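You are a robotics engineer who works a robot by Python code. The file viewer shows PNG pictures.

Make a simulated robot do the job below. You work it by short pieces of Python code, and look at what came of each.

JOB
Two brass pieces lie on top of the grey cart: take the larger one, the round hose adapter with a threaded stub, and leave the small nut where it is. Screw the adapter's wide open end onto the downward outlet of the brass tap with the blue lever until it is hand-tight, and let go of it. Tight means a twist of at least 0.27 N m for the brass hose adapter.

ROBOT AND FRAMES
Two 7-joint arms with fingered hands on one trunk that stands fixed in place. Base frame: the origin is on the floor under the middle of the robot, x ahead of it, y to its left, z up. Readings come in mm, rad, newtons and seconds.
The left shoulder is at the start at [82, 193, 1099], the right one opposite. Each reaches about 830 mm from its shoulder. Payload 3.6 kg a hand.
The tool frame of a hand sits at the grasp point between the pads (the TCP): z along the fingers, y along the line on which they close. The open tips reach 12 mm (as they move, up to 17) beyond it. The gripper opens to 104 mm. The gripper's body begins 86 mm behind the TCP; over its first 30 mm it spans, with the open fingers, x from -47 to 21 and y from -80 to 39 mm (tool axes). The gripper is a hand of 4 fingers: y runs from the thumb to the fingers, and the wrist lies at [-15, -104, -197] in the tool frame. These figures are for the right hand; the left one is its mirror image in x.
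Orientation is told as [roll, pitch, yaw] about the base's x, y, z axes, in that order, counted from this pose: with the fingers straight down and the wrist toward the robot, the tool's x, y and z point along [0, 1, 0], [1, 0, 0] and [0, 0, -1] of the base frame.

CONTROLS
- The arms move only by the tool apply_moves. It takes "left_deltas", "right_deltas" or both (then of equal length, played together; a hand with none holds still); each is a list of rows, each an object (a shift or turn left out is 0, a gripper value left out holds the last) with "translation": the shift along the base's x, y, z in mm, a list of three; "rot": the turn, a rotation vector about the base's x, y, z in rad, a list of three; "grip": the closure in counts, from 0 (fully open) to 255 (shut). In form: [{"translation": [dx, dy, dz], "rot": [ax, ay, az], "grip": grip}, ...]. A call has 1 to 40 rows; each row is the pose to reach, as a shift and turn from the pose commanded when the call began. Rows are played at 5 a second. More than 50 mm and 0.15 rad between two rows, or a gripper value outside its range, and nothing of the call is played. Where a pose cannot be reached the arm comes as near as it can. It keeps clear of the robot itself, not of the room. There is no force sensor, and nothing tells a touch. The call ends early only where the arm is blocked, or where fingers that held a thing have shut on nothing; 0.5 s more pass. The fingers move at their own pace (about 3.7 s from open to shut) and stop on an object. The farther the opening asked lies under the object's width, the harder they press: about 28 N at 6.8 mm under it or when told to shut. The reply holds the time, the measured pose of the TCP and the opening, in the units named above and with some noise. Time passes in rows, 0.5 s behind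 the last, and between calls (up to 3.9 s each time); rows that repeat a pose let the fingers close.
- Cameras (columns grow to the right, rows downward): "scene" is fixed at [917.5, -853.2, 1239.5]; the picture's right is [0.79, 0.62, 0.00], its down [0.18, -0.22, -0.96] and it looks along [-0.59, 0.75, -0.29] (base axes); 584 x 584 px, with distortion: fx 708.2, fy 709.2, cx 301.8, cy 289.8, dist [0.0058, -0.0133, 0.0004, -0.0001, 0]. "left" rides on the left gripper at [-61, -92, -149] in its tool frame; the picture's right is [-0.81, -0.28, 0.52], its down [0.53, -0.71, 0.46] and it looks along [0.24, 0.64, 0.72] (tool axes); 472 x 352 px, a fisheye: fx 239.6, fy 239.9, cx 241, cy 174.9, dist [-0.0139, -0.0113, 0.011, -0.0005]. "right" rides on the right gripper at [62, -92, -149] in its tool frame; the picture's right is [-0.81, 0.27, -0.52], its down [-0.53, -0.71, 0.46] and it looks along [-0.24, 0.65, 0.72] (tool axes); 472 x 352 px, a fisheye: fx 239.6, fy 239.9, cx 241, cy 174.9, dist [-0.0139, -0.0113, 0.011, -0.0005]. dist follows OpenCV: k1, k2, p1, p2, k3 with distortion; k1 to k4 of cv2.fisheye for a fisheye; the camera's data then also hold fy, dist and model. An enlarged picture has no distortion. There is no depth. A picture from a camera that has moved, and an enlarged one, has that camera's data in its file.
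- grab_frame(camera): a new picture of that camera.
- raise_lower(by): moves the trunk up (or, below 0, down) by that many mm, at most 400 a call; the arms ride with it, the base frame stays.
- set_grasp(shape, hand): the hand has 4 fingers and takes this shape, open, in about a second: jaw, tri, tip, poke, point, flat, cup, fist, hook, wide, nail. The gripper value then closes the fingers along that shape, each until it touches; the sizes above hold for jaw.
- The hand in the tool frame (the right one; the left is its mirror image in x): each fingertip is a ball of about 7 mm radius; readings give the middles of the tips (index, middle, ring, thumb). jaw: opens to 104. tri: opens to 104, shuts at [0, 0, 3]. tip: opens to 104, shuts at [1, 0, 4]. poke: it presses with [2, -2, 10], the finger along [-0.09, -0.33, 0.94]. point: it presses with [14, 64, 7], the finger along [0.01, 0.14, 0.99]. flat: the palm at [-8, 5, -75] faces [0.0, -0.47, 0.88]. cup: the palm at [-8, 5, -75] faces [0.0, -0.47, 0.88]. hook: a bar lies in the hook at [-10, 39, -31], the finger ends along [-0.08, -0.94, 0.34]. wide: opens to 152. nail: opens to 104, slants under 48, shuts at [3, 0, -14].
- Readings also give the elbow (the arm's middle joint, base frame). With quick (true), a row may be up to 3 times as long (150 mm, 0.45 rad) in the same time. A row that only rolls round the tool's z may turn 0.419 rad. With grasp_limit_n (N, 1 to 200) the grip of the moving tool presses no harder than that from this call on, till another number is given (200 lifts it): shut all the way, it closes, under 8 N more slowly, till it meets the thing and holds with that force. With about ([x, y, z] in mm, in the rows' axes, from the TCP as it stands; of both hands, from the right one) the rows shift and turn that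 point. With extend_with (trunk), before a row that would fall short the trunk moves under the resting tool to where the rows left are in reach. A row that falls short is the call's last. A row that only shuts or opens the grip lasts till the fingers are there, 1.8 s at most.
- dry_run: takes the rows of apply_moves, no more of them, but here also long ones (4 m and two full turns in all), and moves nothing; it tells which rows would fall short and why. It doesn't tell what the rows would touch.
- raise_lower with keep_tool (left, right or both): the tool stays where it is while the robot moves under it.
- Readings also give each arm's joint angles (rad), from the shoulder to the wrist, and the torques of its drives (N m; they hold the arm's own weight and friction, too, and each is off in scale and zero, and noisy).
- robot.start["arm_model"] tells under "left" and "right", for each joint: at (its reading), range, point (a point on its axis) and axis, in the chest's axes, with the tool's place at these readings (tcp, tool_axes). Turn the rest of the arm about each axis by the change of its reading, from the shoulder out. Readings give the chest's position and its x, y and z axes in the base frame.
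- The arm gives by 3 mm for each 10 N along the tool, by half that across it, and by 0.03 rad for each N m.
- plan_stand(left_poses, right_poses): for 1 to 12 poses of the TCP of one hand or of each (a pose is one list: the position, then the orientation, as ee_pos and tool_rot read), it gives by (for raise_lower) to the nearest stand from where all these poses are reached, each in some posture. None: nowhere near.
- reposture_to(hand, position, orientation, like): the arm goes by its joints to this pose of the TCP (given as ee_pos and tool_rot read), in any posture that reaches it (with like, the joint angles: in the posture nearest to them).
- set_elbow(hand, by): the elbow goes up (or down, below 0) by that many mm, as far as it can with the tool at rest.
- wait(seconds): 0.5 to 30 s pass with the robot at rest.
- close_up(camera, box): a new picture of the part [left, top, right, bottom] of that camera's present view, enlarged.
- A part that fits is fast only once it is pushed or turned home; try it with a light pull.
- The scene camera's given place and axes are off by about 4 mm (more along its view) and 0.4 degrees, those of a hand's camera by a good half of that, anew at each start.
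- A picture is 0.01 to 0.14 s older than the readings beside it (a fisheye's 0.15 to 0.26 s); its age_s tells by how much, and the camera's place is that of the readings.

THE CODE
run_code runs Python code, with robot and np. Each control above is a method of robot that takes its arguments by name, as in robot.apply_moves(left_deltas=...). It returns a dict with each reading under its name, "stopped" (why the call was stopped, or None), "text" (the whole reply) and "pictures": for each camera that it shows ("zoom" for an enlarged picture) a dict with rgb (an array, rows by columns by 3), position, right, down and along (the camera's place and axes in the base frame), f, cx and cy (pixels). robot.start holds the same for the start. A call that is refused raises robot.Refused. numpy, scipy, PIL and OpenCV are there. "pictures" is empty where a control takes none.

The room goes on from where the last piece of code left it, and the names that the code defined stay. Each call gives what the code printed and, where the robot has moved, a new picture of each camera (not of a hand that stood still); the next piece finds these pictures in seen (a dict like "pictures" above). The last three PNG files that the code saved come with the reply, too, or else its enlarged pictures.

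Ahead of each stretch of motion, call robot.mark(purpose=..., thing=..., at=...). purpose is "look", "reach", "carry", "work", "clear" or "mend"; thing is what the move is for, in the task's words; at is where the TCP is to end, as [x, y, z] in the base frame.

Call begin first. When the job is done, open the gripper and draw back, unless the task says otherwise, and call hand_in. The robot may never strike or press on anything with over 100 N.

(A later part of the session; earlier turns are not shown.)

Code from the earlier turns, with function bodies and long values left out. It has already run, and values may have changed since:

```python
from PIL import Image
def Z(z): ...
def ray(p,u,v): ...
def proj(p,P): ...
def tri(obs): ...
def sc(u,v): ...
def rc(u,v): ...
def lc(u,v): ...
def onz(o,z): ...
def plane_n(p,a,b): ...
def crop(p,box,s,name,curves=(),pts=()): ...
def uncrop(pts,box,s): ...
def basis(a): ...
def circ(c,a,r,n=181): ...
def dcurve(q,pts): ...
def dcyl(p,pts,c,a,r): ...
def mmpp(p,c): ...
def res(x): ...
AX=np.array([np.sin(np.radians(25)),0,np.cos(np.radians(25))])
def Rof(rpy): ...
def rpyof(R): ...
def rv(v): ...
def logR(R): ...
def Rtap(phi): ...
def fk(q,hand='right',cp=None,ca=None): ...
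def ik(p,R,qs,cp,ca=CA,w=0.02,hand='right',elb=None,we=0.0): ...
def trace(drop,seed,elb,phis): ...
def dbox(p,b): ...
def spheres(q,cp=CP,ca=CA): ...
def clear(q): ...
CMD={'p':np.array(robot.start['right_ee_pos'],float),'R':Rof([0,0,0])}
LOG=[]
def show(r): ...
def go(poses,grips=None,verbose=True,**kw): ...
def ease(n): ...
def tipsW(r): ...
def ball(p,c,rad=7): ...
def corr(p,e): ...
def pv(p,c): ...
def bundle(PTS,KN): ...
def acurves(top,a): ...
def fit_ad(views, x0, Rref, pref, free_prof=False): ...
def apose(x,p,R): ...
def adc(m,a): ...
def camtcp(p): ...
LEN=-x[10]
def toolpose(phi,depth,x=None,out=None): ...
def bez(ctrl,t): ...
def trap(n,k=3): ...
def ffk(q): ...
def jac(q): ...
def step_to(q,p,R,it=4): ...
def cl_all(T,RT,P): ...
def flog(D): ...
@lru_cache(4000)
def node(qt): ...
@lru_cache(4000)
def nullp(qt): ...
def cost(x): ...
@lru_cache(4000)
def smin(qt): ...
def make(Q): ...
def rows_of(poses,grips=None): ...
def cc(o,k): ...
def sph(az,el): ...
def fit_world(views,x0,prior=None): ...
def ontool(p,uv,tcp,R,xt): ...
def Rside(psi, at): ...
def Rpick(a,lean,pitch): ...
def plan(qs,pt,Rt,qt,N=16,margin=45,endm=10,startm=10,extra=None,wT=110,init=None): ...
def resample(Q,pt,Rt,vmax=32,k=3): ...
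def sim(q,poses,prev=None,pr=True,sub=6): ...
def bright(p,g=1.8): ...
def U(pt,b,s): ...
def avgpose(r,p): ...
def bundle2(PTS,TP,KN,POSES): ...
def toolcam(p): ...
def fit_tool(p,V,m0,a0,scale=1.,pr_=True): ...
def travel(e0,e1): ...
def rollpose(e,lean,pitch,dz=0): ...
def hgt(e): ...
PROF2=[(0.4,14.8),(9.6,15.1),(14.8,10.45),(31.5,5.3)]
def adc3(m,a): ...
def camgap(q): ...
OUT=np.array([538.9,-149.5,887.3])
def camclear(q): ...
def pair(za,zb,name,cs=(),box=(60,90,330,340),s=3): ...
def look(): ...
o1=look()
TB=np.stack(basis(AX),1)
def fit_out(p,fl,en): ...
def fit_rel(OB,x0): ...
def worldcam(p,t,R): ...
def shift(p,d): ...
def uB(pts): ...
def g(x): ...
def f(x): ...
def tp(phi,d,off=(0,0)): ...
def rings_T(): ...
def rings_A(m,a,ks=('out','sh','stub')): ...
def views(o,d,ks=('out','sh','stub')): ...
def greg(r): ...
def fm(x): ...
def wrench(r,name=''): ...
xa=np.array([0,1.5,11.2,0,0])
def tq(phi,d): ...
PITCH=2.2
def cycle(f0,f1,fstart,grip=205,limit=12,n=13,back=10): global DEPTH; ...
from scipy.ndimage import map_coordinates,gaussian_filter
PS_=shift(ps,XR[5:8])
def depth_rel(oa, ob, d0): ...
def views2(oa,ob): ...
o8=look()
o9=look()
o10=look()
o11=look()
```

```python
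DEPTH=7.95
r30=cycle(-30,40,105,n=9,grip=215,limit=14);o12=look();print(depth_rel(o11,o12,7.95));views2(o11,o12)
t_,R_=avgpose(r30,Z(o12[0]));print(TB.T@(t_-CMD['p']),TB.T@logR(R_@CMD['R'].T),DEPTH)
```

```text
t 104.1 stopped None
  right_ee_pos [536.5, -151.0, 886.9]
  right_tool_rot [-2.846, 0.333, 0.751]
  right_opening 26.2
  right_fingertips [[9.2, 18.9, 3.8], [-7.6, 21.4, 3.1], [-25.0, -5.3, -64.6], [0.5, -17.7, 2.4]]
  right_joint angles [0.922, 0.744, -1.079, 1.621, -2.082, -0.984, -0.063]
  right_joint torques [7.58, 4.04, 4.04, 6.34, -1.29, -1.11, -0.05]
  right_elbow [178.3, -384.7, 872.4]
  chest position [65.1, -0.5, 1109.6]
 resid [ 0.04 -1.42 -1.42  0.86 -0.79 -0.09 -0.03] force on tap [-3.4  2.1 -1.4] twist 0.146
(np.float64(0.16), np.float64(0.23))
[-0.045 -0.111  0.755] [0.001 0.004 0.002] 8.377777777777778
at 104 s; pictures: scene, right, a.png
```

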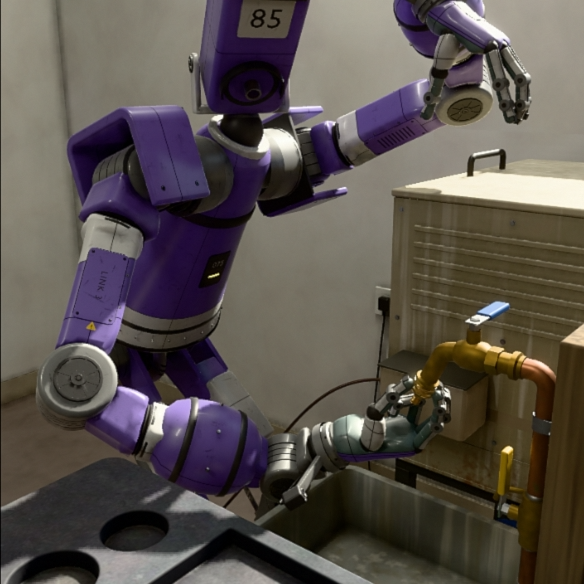

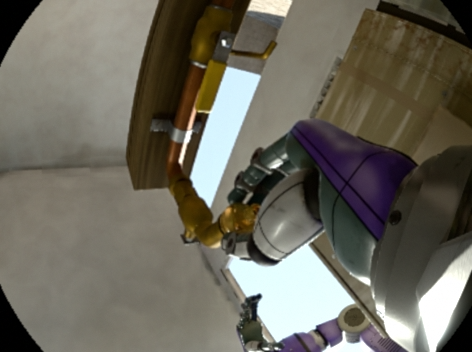

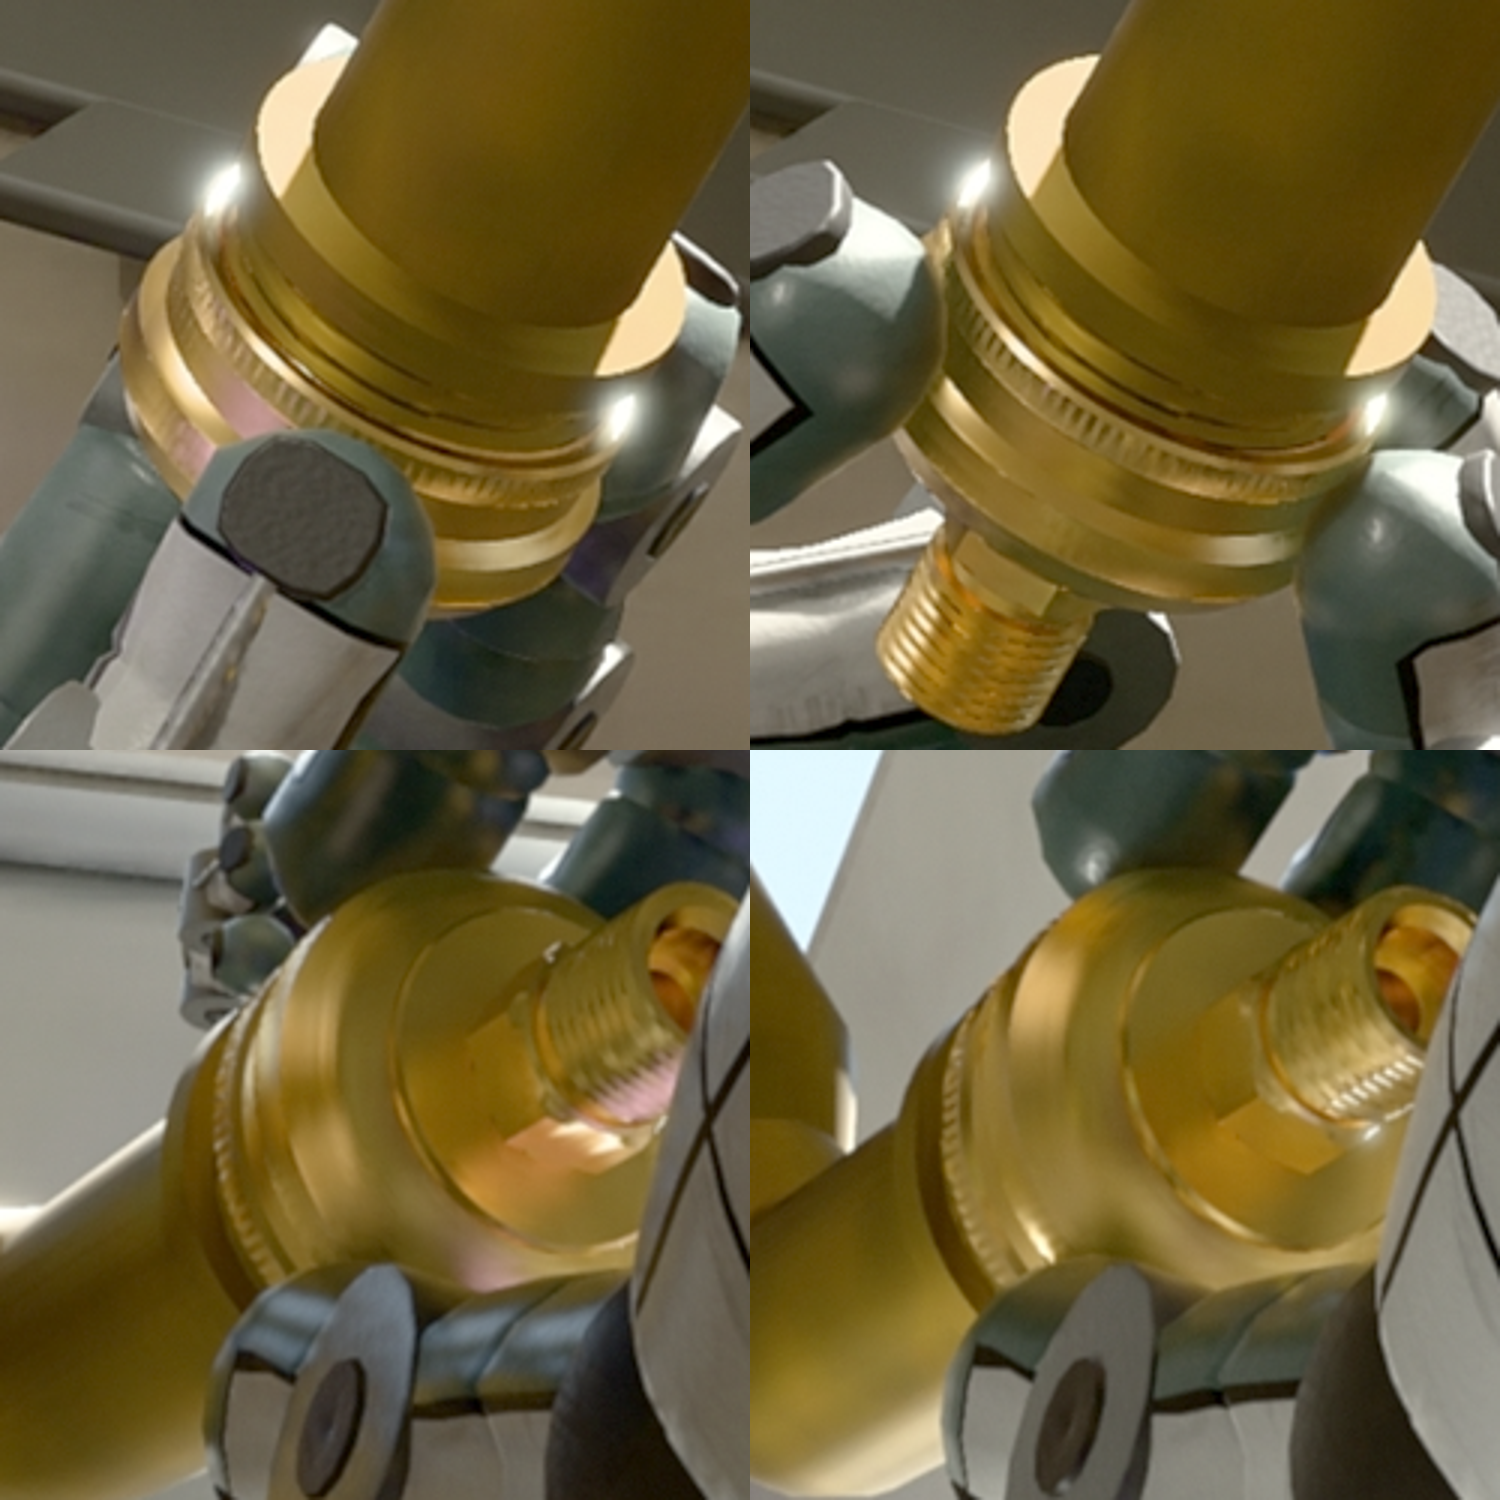

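```python
def hexang(o,pts):
    p=toolcam(Z(o[0]));X=[]
    for u,v in uncrop(pts,(110,80),3):
        a,d=ray(p,u,v);X.append((a+d*(-4-a[2])/d[2])[:2])
    X=np.array(X);d=X[-1]-X[0];return round((np.degrees(np.arctan2(d[1],d[0]))+(30 if len(pts)==3 else 0))%60,1),round(np.linalg.norm(d),1)
print('o10',hexang(o10,[(432,312),(478,412),(575,432)]),'o11',hexang(o11,[(466,288),(503,396),(600,425)]),'o12',hexang(o12,[(465,258),(465,372),(560,422)]))
def turn(f0,f1,n,grip=None,limit=None,adv=True):
    global DEPTH
    poses=[tq(f0+(f1-f0)*t,DEPTH+adv*PITCH*(f1-f0)*t/360) for t in trap(n,1)]
    robot.mark(purpose='work',thing='brass hose adapter',at=[float(v) for v in poses[-1][0]])
    r=go(poses,[grip]*n,**({'grasp_limit_n':limit} if limit else {}));DEPTH+=adv*PITCH*(f1-f0)/360;wrench(r);return r
r31=turn(40,75,5);o13=look();views2(o12,o13)
```

```text
o10 (np.float64(40.4), np.float64(11.1)) o11 (np.float64(47.1), np.float64(11.3)) o12 (np.float64(5.2), np.float64(11.0))
t 105.4 stopped None
  right_ee_pos [537.0, -151.0, 886.4]
  right_tool_rot [-2.716, 0.112, 1.332]
  right_opening 24.7
  right_fingertips [[9.2, 18.9, 3.8], [-9.1, 20.4, 4.4], [-24.8, -3.5, -65.8], [-0.9, -18.1, 1.4]]
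  right_joint angles [1.133, 0.747, -1.293, 1.363, -2.37, -1.278, 0.728]
  right_joint torques [8.53, 3.98, 5.04, 4.84, -0.59, -1.33, 0.05]
  right_elbow [220.7, -385.1, 893.8]
  chest position [65.0, -0.5, 1109.6]
 resid [-0.65 -1.82 -0.55  1.03 -0.62 -0.34  0.06] force on tap [-2.5  1.8 -0.5] twist 0.171
at 105 s; pictures: scene, right, a.png
```

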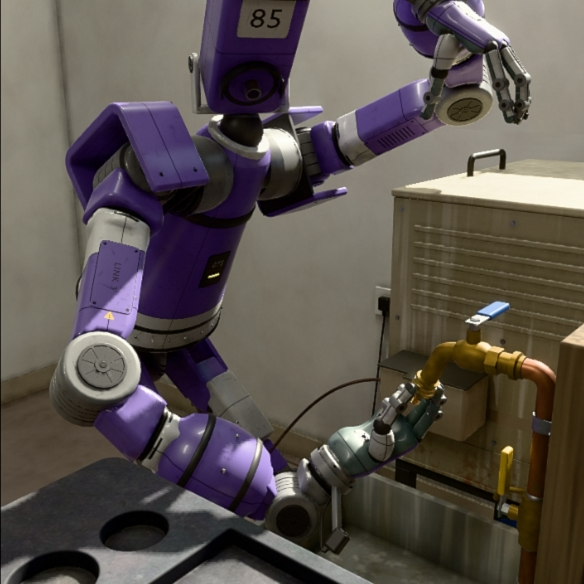

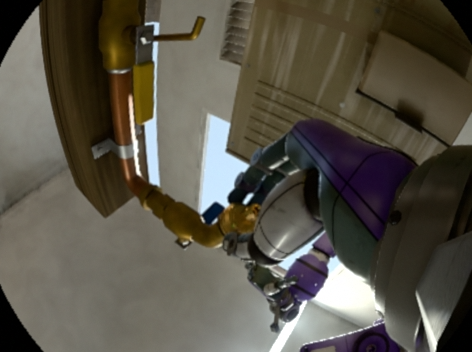

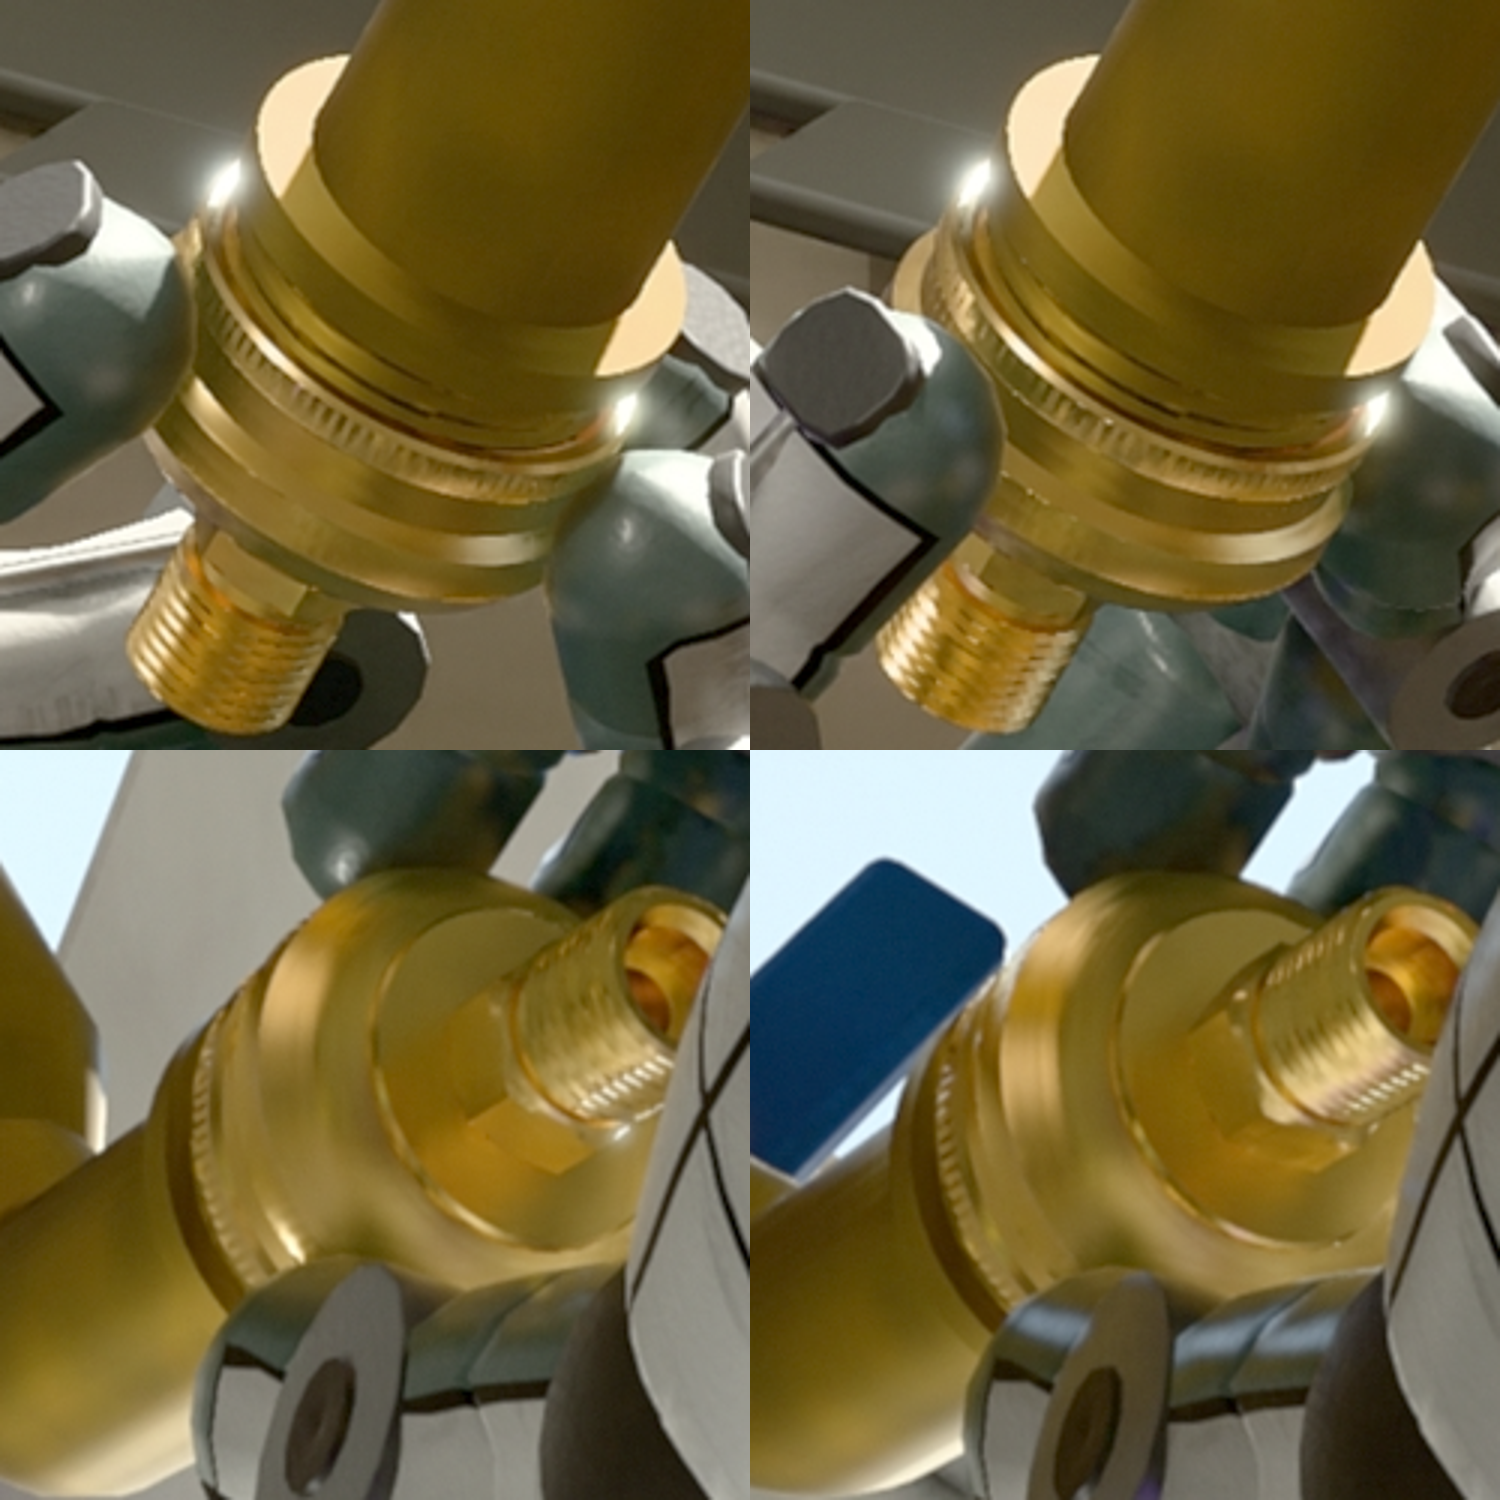

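```python
print('o13',hexang(o13,[(433,290),(475,393),(570,422)]))
poses=[tq(75,DEPTH)]*2+[tq(75+30*t,DEPTH) for t in trap(5,1)]
robot.mark(purpose='work',thing='brass hose adapter',at=[float(v) for v in poses[-1][0]])
r32=go(poses,[255]*len(poses),grasp_limit_n=200);wrench(r32);o14=look();views2(o13,o14)
t_,R_=avgpose(r32,Z(o14[0]));print(TB.T@(t_-CMD['p']),TB.T@logR(R_@CMD['R'].T),DEPTH)
```

```text
o13 (np.float64(45.1), np.float64(11.2))
t 107.2 stopped None
  right_ee_pos [538.4, -152.1, 888.5]
  right_tool_rot [-2.719, -0.107, 1.805]
  right_opening 19.0
  right_fingertips [[11.2, 16.8, 3.9], [-10.0, 17.7, 3.8], [-24.8, -3.5, -65.8], [-3.5, -17.0, 2.3]]
  right_joint angles [1.26, 0.59, -1.391, 1.0, -2.487, -1.686, 1.293]
  right_joint torques [7.32, 2.94, 1.83, 2.47, -1.17, -1.02, 0.26]
  right_elbow [259.2, -341.9, 891.8]
  chest position [65.1, -0.3, 1109.6]
 resid [-3.96 -1.96 -2.79  0.03 -1.5  -0.31  0.26] force on tap [-3.   1.8 -7.9] twist 0.318
[-0.042 -0.843  3.32 ] [-0.    -0.001 -0.004] 8.591666666666667
at 107 s; pictures: scene, right, a.png
```

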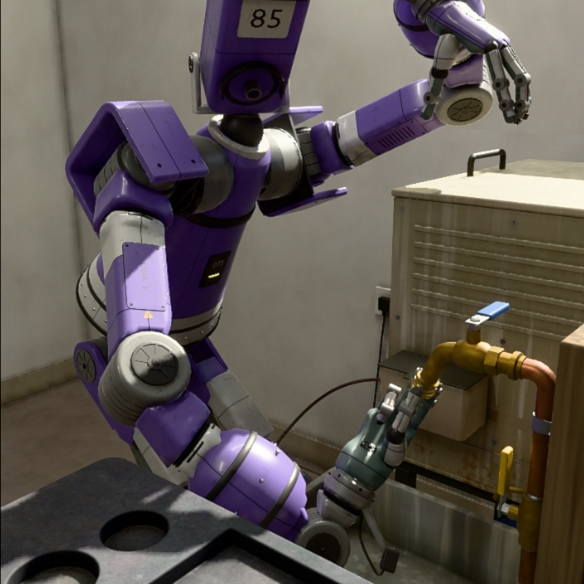

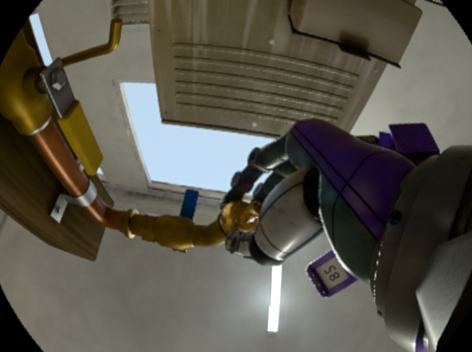

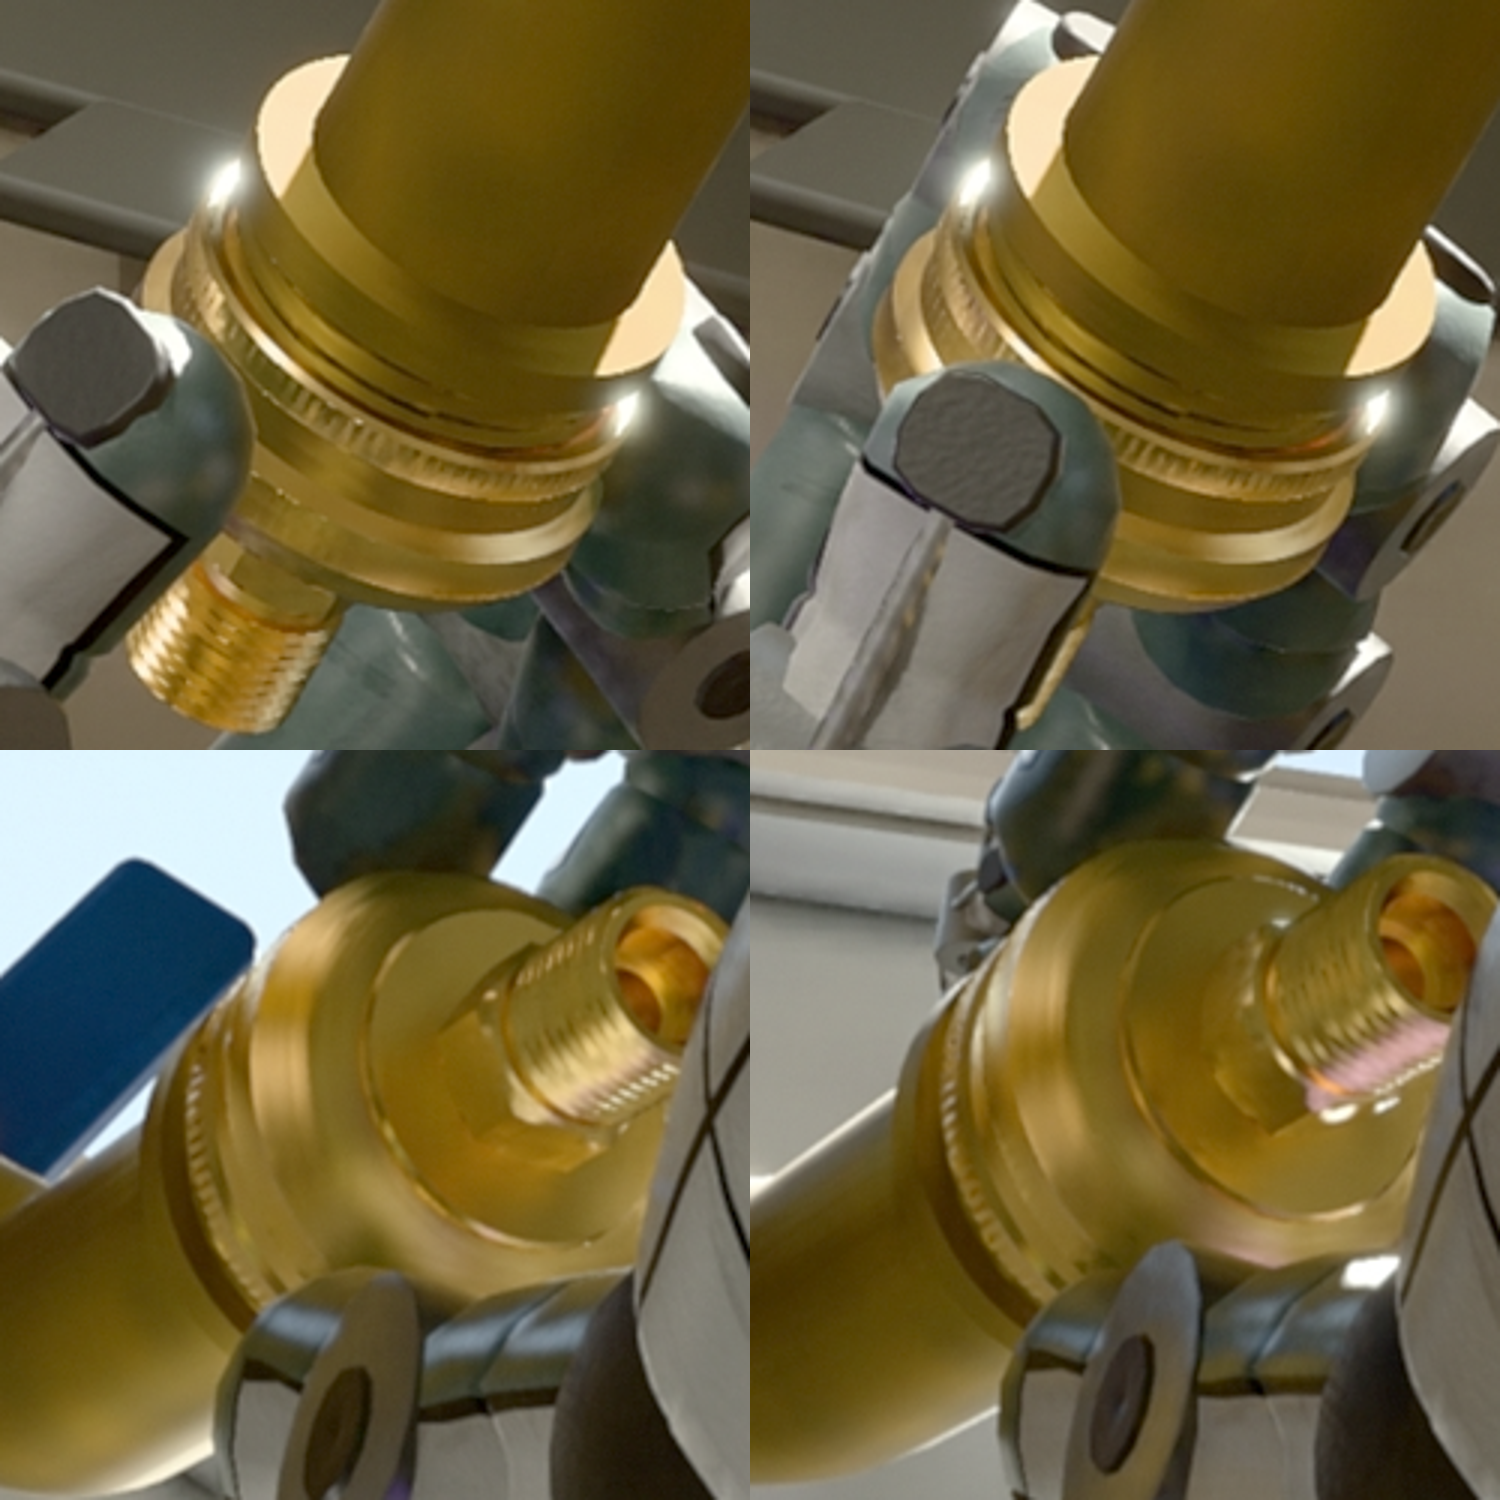

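```python
def depth_rel2(oa,ob,d0,a0=5,a1=38):
    A=gaussian_filter(Z(oa[1])['rgb'].astype(float).mean(2),.8);B=gaussian_filter(Z(ob[1])['rgb'].astype(float).mean(2),.8)
    v=PS_['position']-OUT;v-=AX*(v@AX);v/=np.linalg.norm(v);hs=np.arange(-.5,10,.2)
    P=np.array([OUT+AX*(d0-h)+rv(AX*np.radians(a))@v*14.7 for h in hs for a in range(a0,a1)])
    def smp(I,d): q=proj(PS_,P+AX*d);s=map_coordinates(I,[q[:,1],q[:,0]],order=3).reshape(len(hs),-1).mean(1);s=np.diff(s);return (s-s.mean())/s.std()
    ds=np.arange(-.4,1.1,.02);sa=smp(A,0);c=[(sa*smp(B,d)).mean() for d in ds];return float(round(ds[int(np.argmax(c))],2)),float(round(max(c),2))
print([depth_rel2(a_,b_,d_) for a_,b_,d_ in ((o9,o10,6.35),(o10,o11,7.2),(o11,o12,7.95),(o12,o13,8.3),(o13,o14,8.4),(o11,o14,7.95))])
h1=robot.close_up(camera='right',box=[220,188,280,248]);wrench(r32)
A=Z(h1)['rgb'].astype(float)[120:360,100:360];A=np.clip((A-A.mean((0,1)))*2.2+128,0,255).astype(np.uint8);Image.fromarray(A).resize((1040,960),Image.BICUBIC).save('a.png')
crop(bright(Z(o14[2]),1.4),(70,100,290,290),5,'b.png')
```

```text
[(0.82, 0.99), (0.74, 0.98), (0.42, 0.96), (0.12, 1.0), (0.04, 0.99), (0.6, 0.96)]
 resid [-3.96 -1.96 -2.79  0.03 -1.5  -0.31  0.26] force on tap [-3.   1.8 -7.9] twist 0.318
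at 107 s; pictures: a.png, b.png
```

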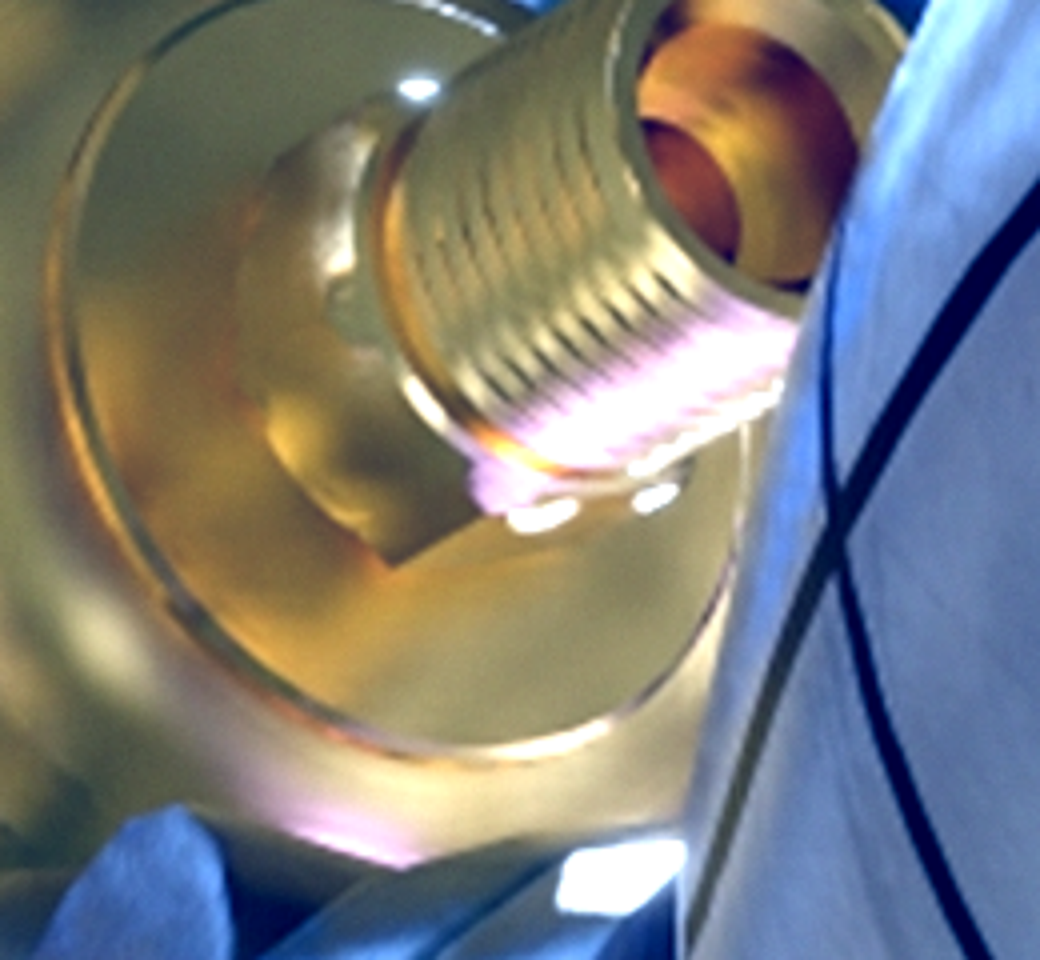

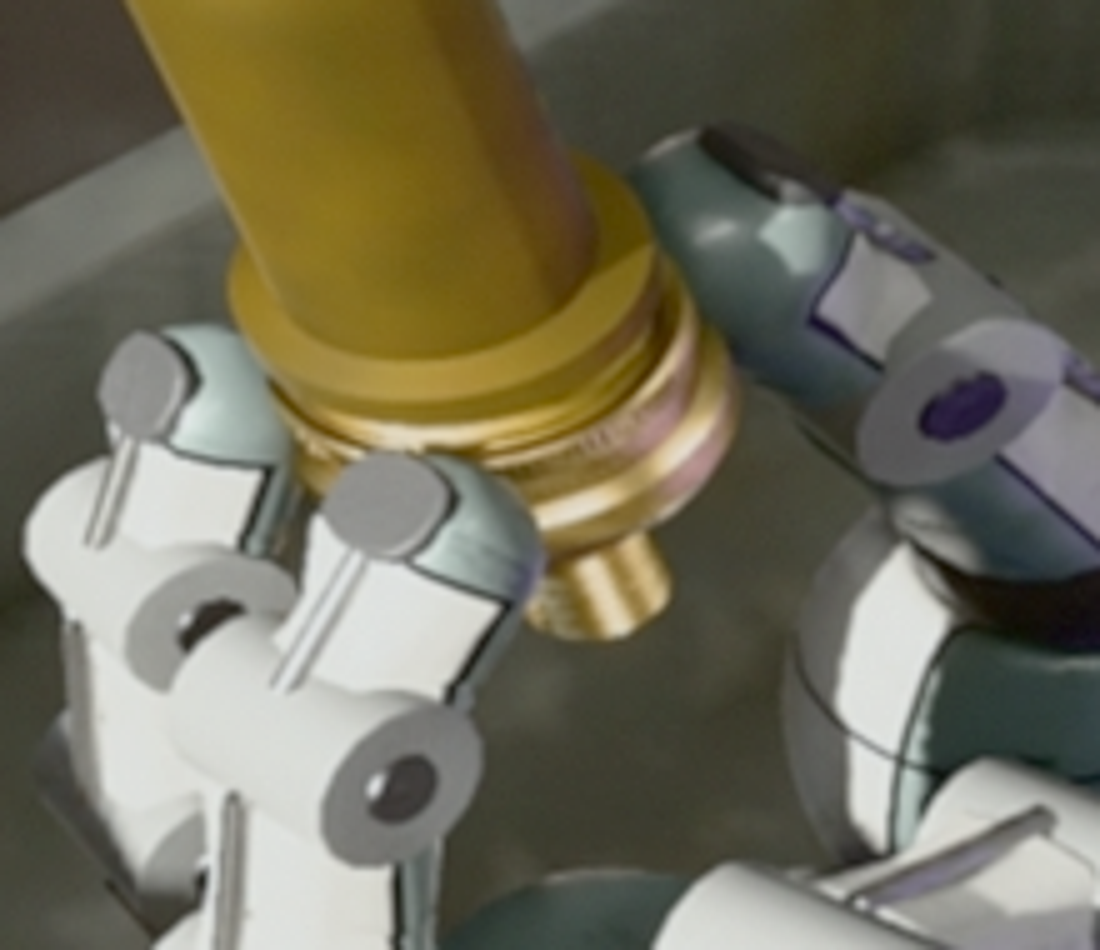

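```python
print(r32['text'])
print(CMD, DEPTH)
o15=look()
```

```text
time: 107.2
left_ee_pos: [494.6, 14.7, 1196.2]
left_tool_rot: [0.0, -0.001, 0.002]
left_opening: 103.7
left_shape: jaw
left_fingertips: [[-6.2, 57.8, 3.6], [11.1, 58.7, 4.2], [27.7, 60.2, -0.2], [0.1, -58.9, 2.1]]
left_joint angles: [2.524, 0.305, -1.044, 1.609, 1.311, -2.012, 1.18]
left_joint torques: [13.73, 1.18, 4.75, -1.48, -0.66, 0.22, 0.06]
left_elbow: [358.1, 261.8, 1225.1]
right_ee_pos: [538.4, -152.1, 888.5]
right_tool_rot: [-2.719, -0.107, 1.805]
right_opening: 19.0
right_shape: tri
right_fingertips: [[11.2, 16.8, 3.9], [-10.0, 17.7, 3.8], [-24.8, -3.5, -65.8], [-3.5, -17.0, 2.3]]
right_joint angles: [1.26, 0.59, -1.391, 1.0, -2.487, -1.686, 1.293]
right_joint torques: [7.32, 2.94, 1.83, 2.47, -1.17, -1.02, 0.26]
right_elbow: [259.2, -341.9, 891.8]
right joints allow a turn about the tool's z of: [0.349, -3.665]
trunk travel left (down, up): [-330.0, 206.0]
chest position: [65.1, -0.3, 1109.6]
chest axes: [[0.8413, 0.0, -0.5406], [0.0, 1.0, 0.0], [0.5406, 0.0, 0.8413]]
{'p': array([ 537.223, -151.205,  885.422]), 'R': array([[ 0.875, -0.235,  0.423],
       [ 0.259,  0.966, -0.   ],
       [-0.408,  0.109,  0.906]])} 8.591666666666667
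at 107 s; pictures: 226_zoom.png, 227_zoom.png, 228_zoom.png
```

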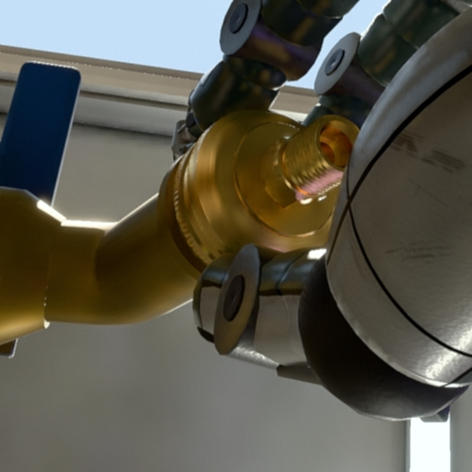

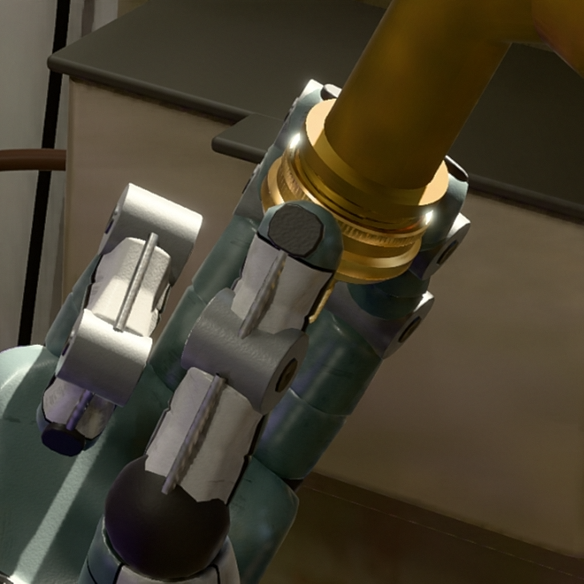

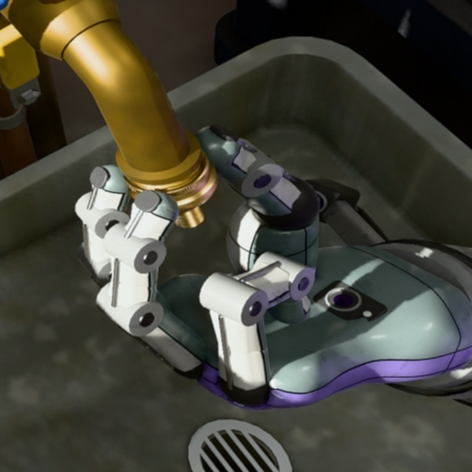

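```python
import os,glob
print(os.getcwd(), len(glob.glob('*.png')), sorted(glob.glob('*'))[:40])
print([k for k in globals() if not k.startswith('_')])
for c,r in LOG[-14:]:
    print(r['time'], np.round(TB.T@(np.array(r['right_ee_pos'])-c['p']),1), r['right_opening'], r['right_fingertips'], r['right_joint torques'])
```

```text
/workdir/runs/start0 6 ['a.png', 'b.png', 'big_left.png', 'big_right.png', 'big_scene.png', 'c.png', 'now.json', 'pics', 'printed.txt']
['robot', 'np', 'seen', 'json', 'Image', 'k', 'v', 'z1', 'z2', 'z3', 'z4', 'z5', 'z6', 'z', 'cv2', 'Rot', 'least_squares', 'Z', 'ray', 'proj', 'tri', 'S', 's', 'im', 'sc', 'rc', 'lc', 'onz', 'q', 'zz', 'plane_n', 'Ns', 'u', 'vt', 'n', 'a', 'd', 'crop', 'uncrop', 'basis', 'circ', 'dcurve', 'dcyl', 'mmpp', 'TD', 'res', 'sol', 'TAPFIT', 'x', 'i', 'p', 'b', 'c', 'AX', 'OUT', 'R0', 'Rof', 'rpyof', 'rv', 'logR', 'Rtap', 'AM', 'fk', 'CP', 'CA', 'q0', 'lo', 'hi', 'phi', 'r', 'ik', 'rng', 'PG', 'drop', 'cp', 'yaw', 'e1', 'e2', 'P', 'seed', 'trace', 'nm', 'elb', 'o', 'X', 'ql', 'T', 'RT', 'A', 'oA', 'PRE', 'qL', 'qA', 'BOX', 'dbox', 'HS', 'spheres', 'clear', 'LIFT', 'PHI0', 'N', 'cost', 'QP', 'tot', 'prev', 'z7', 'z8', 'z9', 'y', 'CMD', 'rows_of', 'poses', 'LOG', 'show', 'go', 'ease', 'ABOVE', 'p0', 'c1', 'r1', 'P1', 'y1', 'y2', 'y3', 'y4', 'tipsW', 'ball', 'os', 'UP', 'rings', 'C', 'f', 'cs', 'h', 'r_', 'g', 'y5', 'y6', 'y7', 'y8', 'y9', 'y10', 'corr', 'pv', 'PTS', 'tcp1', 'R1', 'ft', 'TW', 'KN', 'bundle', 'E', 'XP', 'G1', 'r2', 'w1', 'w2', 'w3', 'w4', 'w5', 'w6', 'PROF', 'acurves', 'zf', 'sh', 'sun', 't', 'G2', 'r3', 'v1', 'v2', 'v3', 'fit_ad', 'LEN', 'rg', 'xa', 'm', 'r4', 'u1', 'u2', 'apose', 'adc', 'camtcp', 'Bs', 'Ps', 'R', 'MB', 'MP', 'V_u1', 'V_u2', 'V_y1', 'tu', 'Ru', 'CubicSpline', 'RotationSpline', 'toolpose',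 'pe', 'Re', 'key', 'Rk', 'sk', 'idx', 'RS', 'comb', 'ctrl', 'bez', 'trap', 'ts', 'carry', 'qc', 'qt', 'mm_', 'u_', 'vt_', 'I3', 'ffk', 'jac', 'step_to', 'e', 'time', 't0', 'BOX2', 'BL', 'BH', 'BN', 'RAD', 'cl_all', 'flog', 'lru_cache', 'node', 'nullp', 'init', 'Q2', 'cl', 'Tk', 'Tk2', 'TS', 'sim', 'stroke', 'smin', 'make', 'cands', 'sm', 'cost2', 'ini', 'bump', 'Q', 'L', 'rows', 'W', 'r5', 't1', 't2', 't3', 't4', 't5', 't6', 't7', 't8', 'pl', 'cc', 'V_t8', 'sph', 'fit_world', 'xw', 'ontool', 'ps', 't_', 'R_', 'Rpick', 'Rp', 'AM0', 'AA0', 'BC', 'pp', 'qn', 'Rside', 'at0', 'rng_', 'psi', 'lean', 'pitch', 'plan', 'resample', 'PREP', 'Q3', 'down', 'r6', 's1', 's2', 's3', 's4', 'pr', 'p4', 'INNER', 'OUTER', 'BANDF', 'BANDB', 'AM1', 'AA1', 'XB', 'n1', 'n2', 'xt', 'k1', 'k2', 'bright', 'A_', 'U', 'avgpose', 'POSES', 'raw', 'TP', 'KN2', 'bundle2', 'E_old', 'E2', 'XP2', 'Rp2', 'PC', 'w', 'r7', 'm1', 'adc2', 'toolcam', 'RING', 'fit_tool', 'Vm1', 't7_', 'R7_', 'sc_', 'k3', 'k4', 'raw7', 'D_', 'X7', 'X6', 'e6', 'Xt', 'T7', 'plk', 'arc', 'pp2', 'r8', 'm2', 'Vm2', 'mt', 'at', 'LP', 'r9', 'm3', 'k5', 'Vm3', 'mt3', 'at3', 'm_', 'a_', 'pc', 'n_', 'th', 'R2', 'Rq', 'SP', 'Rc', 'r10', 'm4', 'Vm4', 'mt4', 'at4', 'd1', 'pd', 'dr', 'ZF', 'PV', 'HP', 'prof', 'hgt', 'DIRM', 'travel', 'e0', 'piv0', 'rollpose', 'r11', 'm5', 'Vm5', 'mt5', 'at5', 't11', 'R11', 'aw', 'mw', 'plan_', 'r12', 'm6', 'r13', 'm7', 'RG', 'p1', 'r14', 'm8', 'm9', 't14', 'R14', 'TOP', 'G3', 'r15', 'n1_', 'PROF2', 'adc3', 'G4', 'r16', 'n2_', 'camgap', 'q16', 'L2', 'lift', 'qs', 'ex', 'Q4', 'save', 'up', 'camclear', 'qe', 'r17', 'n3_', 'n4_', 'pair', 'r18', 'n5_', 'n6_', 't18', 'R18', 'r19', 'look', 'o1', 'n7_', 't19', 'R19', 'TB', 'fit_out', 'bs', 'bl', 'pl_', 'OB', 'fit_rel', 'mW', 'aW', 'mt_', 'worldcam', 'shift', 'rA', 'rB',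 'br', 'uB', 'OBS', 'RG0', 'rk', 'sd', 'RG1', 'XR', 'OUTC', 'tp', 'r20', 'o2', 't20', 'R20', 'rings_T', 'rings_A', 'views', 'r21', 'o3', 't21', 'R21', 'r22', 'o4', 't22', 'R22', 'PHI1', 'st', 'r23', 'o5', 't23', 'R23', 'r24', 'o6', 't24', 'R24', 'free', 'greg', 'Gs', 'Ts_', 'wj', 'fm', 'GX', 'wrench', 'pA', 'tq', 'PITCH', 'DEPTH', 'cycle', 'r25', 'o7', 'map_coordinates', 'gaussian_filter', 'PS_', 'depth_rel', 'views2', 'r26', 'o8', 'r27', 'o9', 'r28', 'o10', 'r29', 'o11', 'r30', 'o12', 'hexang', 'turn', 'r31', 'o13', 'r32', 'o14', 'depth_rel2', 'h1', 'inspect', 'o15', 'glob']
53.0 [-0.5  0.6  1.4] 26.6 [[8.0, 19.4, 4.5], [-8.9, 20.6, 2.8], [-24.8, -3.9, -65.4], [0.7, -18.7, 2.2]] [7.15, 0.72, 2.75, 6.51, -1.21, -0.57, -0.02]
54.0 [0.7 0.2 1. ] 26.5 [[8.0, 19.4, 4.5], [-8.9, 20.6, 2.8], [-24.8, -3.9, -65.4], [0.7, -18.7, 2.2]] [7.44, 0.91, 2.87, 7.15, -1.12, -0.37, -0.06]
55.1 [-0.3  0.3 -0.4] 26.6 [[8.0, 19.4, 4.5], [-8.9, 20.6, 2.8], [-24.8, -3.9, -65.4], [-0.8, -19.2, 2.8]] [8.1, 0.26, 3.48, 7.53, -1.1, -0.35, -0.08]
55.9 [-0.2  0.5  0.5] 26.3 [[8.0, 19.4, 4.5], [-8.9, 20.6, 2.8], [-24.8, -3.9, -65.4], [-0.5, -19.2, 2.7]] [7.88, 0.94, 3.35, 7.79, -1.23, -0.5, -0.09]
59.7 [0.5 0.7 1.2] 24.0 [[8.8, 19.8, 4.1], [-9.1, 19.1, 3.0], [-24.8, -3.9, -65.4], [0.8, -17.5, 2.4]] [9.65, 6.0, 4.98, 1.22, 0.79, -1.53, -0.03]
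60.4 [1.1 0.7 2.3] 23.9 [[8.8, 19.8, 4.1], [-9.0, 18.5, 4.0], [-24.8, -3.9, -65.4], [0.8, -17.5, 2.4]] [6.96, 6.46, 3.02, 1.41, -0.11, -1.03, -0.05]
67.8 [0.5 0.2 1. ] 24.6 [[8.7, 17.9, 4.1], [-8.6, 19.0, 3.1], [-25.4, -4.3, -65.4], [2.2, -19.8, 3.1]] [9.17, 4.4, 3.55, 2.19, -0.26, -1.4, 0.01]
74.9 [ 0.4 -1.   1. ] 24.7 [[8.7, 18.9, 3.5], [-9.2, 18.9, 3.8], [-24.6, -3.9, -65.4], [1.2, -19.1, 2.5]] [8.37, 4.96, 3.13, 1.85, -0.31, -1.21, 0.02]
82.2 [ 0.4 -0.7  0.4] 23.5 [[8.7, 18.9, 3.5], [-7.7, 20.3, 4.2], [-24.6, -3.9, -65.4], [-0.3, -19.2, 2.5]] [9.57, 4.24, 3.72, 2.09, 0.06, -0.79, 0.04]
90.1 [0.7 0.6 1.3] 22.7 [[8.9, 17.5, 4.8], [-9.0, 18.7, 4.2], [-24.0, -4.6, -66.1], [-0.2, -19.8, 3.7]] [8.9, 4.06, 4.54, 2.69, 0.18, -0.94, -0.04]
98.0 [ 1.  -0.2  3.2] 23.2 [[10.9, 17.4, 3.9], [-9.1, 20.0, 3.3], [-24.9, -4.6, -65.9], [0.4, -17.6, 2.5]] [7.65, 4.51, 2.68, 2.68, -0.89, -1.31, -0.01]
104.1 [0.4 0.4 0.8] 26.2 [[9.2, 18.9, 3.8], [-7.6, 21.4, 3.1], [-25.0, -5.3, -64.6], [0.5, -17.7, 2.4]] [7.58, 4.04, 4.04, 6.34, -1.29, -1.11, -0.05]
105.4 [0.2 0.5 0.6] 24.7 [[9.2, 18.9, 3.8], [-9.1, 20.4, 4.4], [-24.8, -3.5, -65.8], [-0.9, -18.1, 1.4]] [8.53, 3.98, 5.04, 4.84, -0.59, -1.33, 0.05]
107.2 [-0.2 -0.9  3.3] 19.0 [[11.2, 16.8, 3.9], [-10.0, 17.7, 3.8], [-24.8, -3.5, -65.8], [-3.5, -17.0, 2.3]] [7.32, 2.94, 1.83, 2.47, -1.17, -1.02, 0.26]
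at 107 s; pictures: none, as the robot has not moved
```

```python
print(PROF2, xa, LEN)
print('mouth in tool', CMD['R'].T@(OUT+AX*DEPTH-CMD['p']))
ims=[]
for o in (o1,o12,o13,o15):
    crop(bright(Z(o[1]),1.4),(200,70,500,370),2,'a.png');A=np.array(Image.open('a.png'))
    crop(bright(Z(o[0]),1.4),(100,60,400,360),2,'a.png');ims.append(np.vstack([A,np.array(Image.open('a.png'))]))
Image.fromarray(np.hstack(ims[:2])).save('a.png');Image.fromarray(np.hstack(ims[2:])).save('b.png')
```

```text
[(0.4, 14.8), (9.6, 15.1), (14.8, 10.45), (31.5, 5.3)] [ 0.   1.5 11.2  0.   0. ] 31.459248590798406
mouth in tool [ 1.143  1.459 11.003]
at 107 s; pictures: a.png, b.png
```

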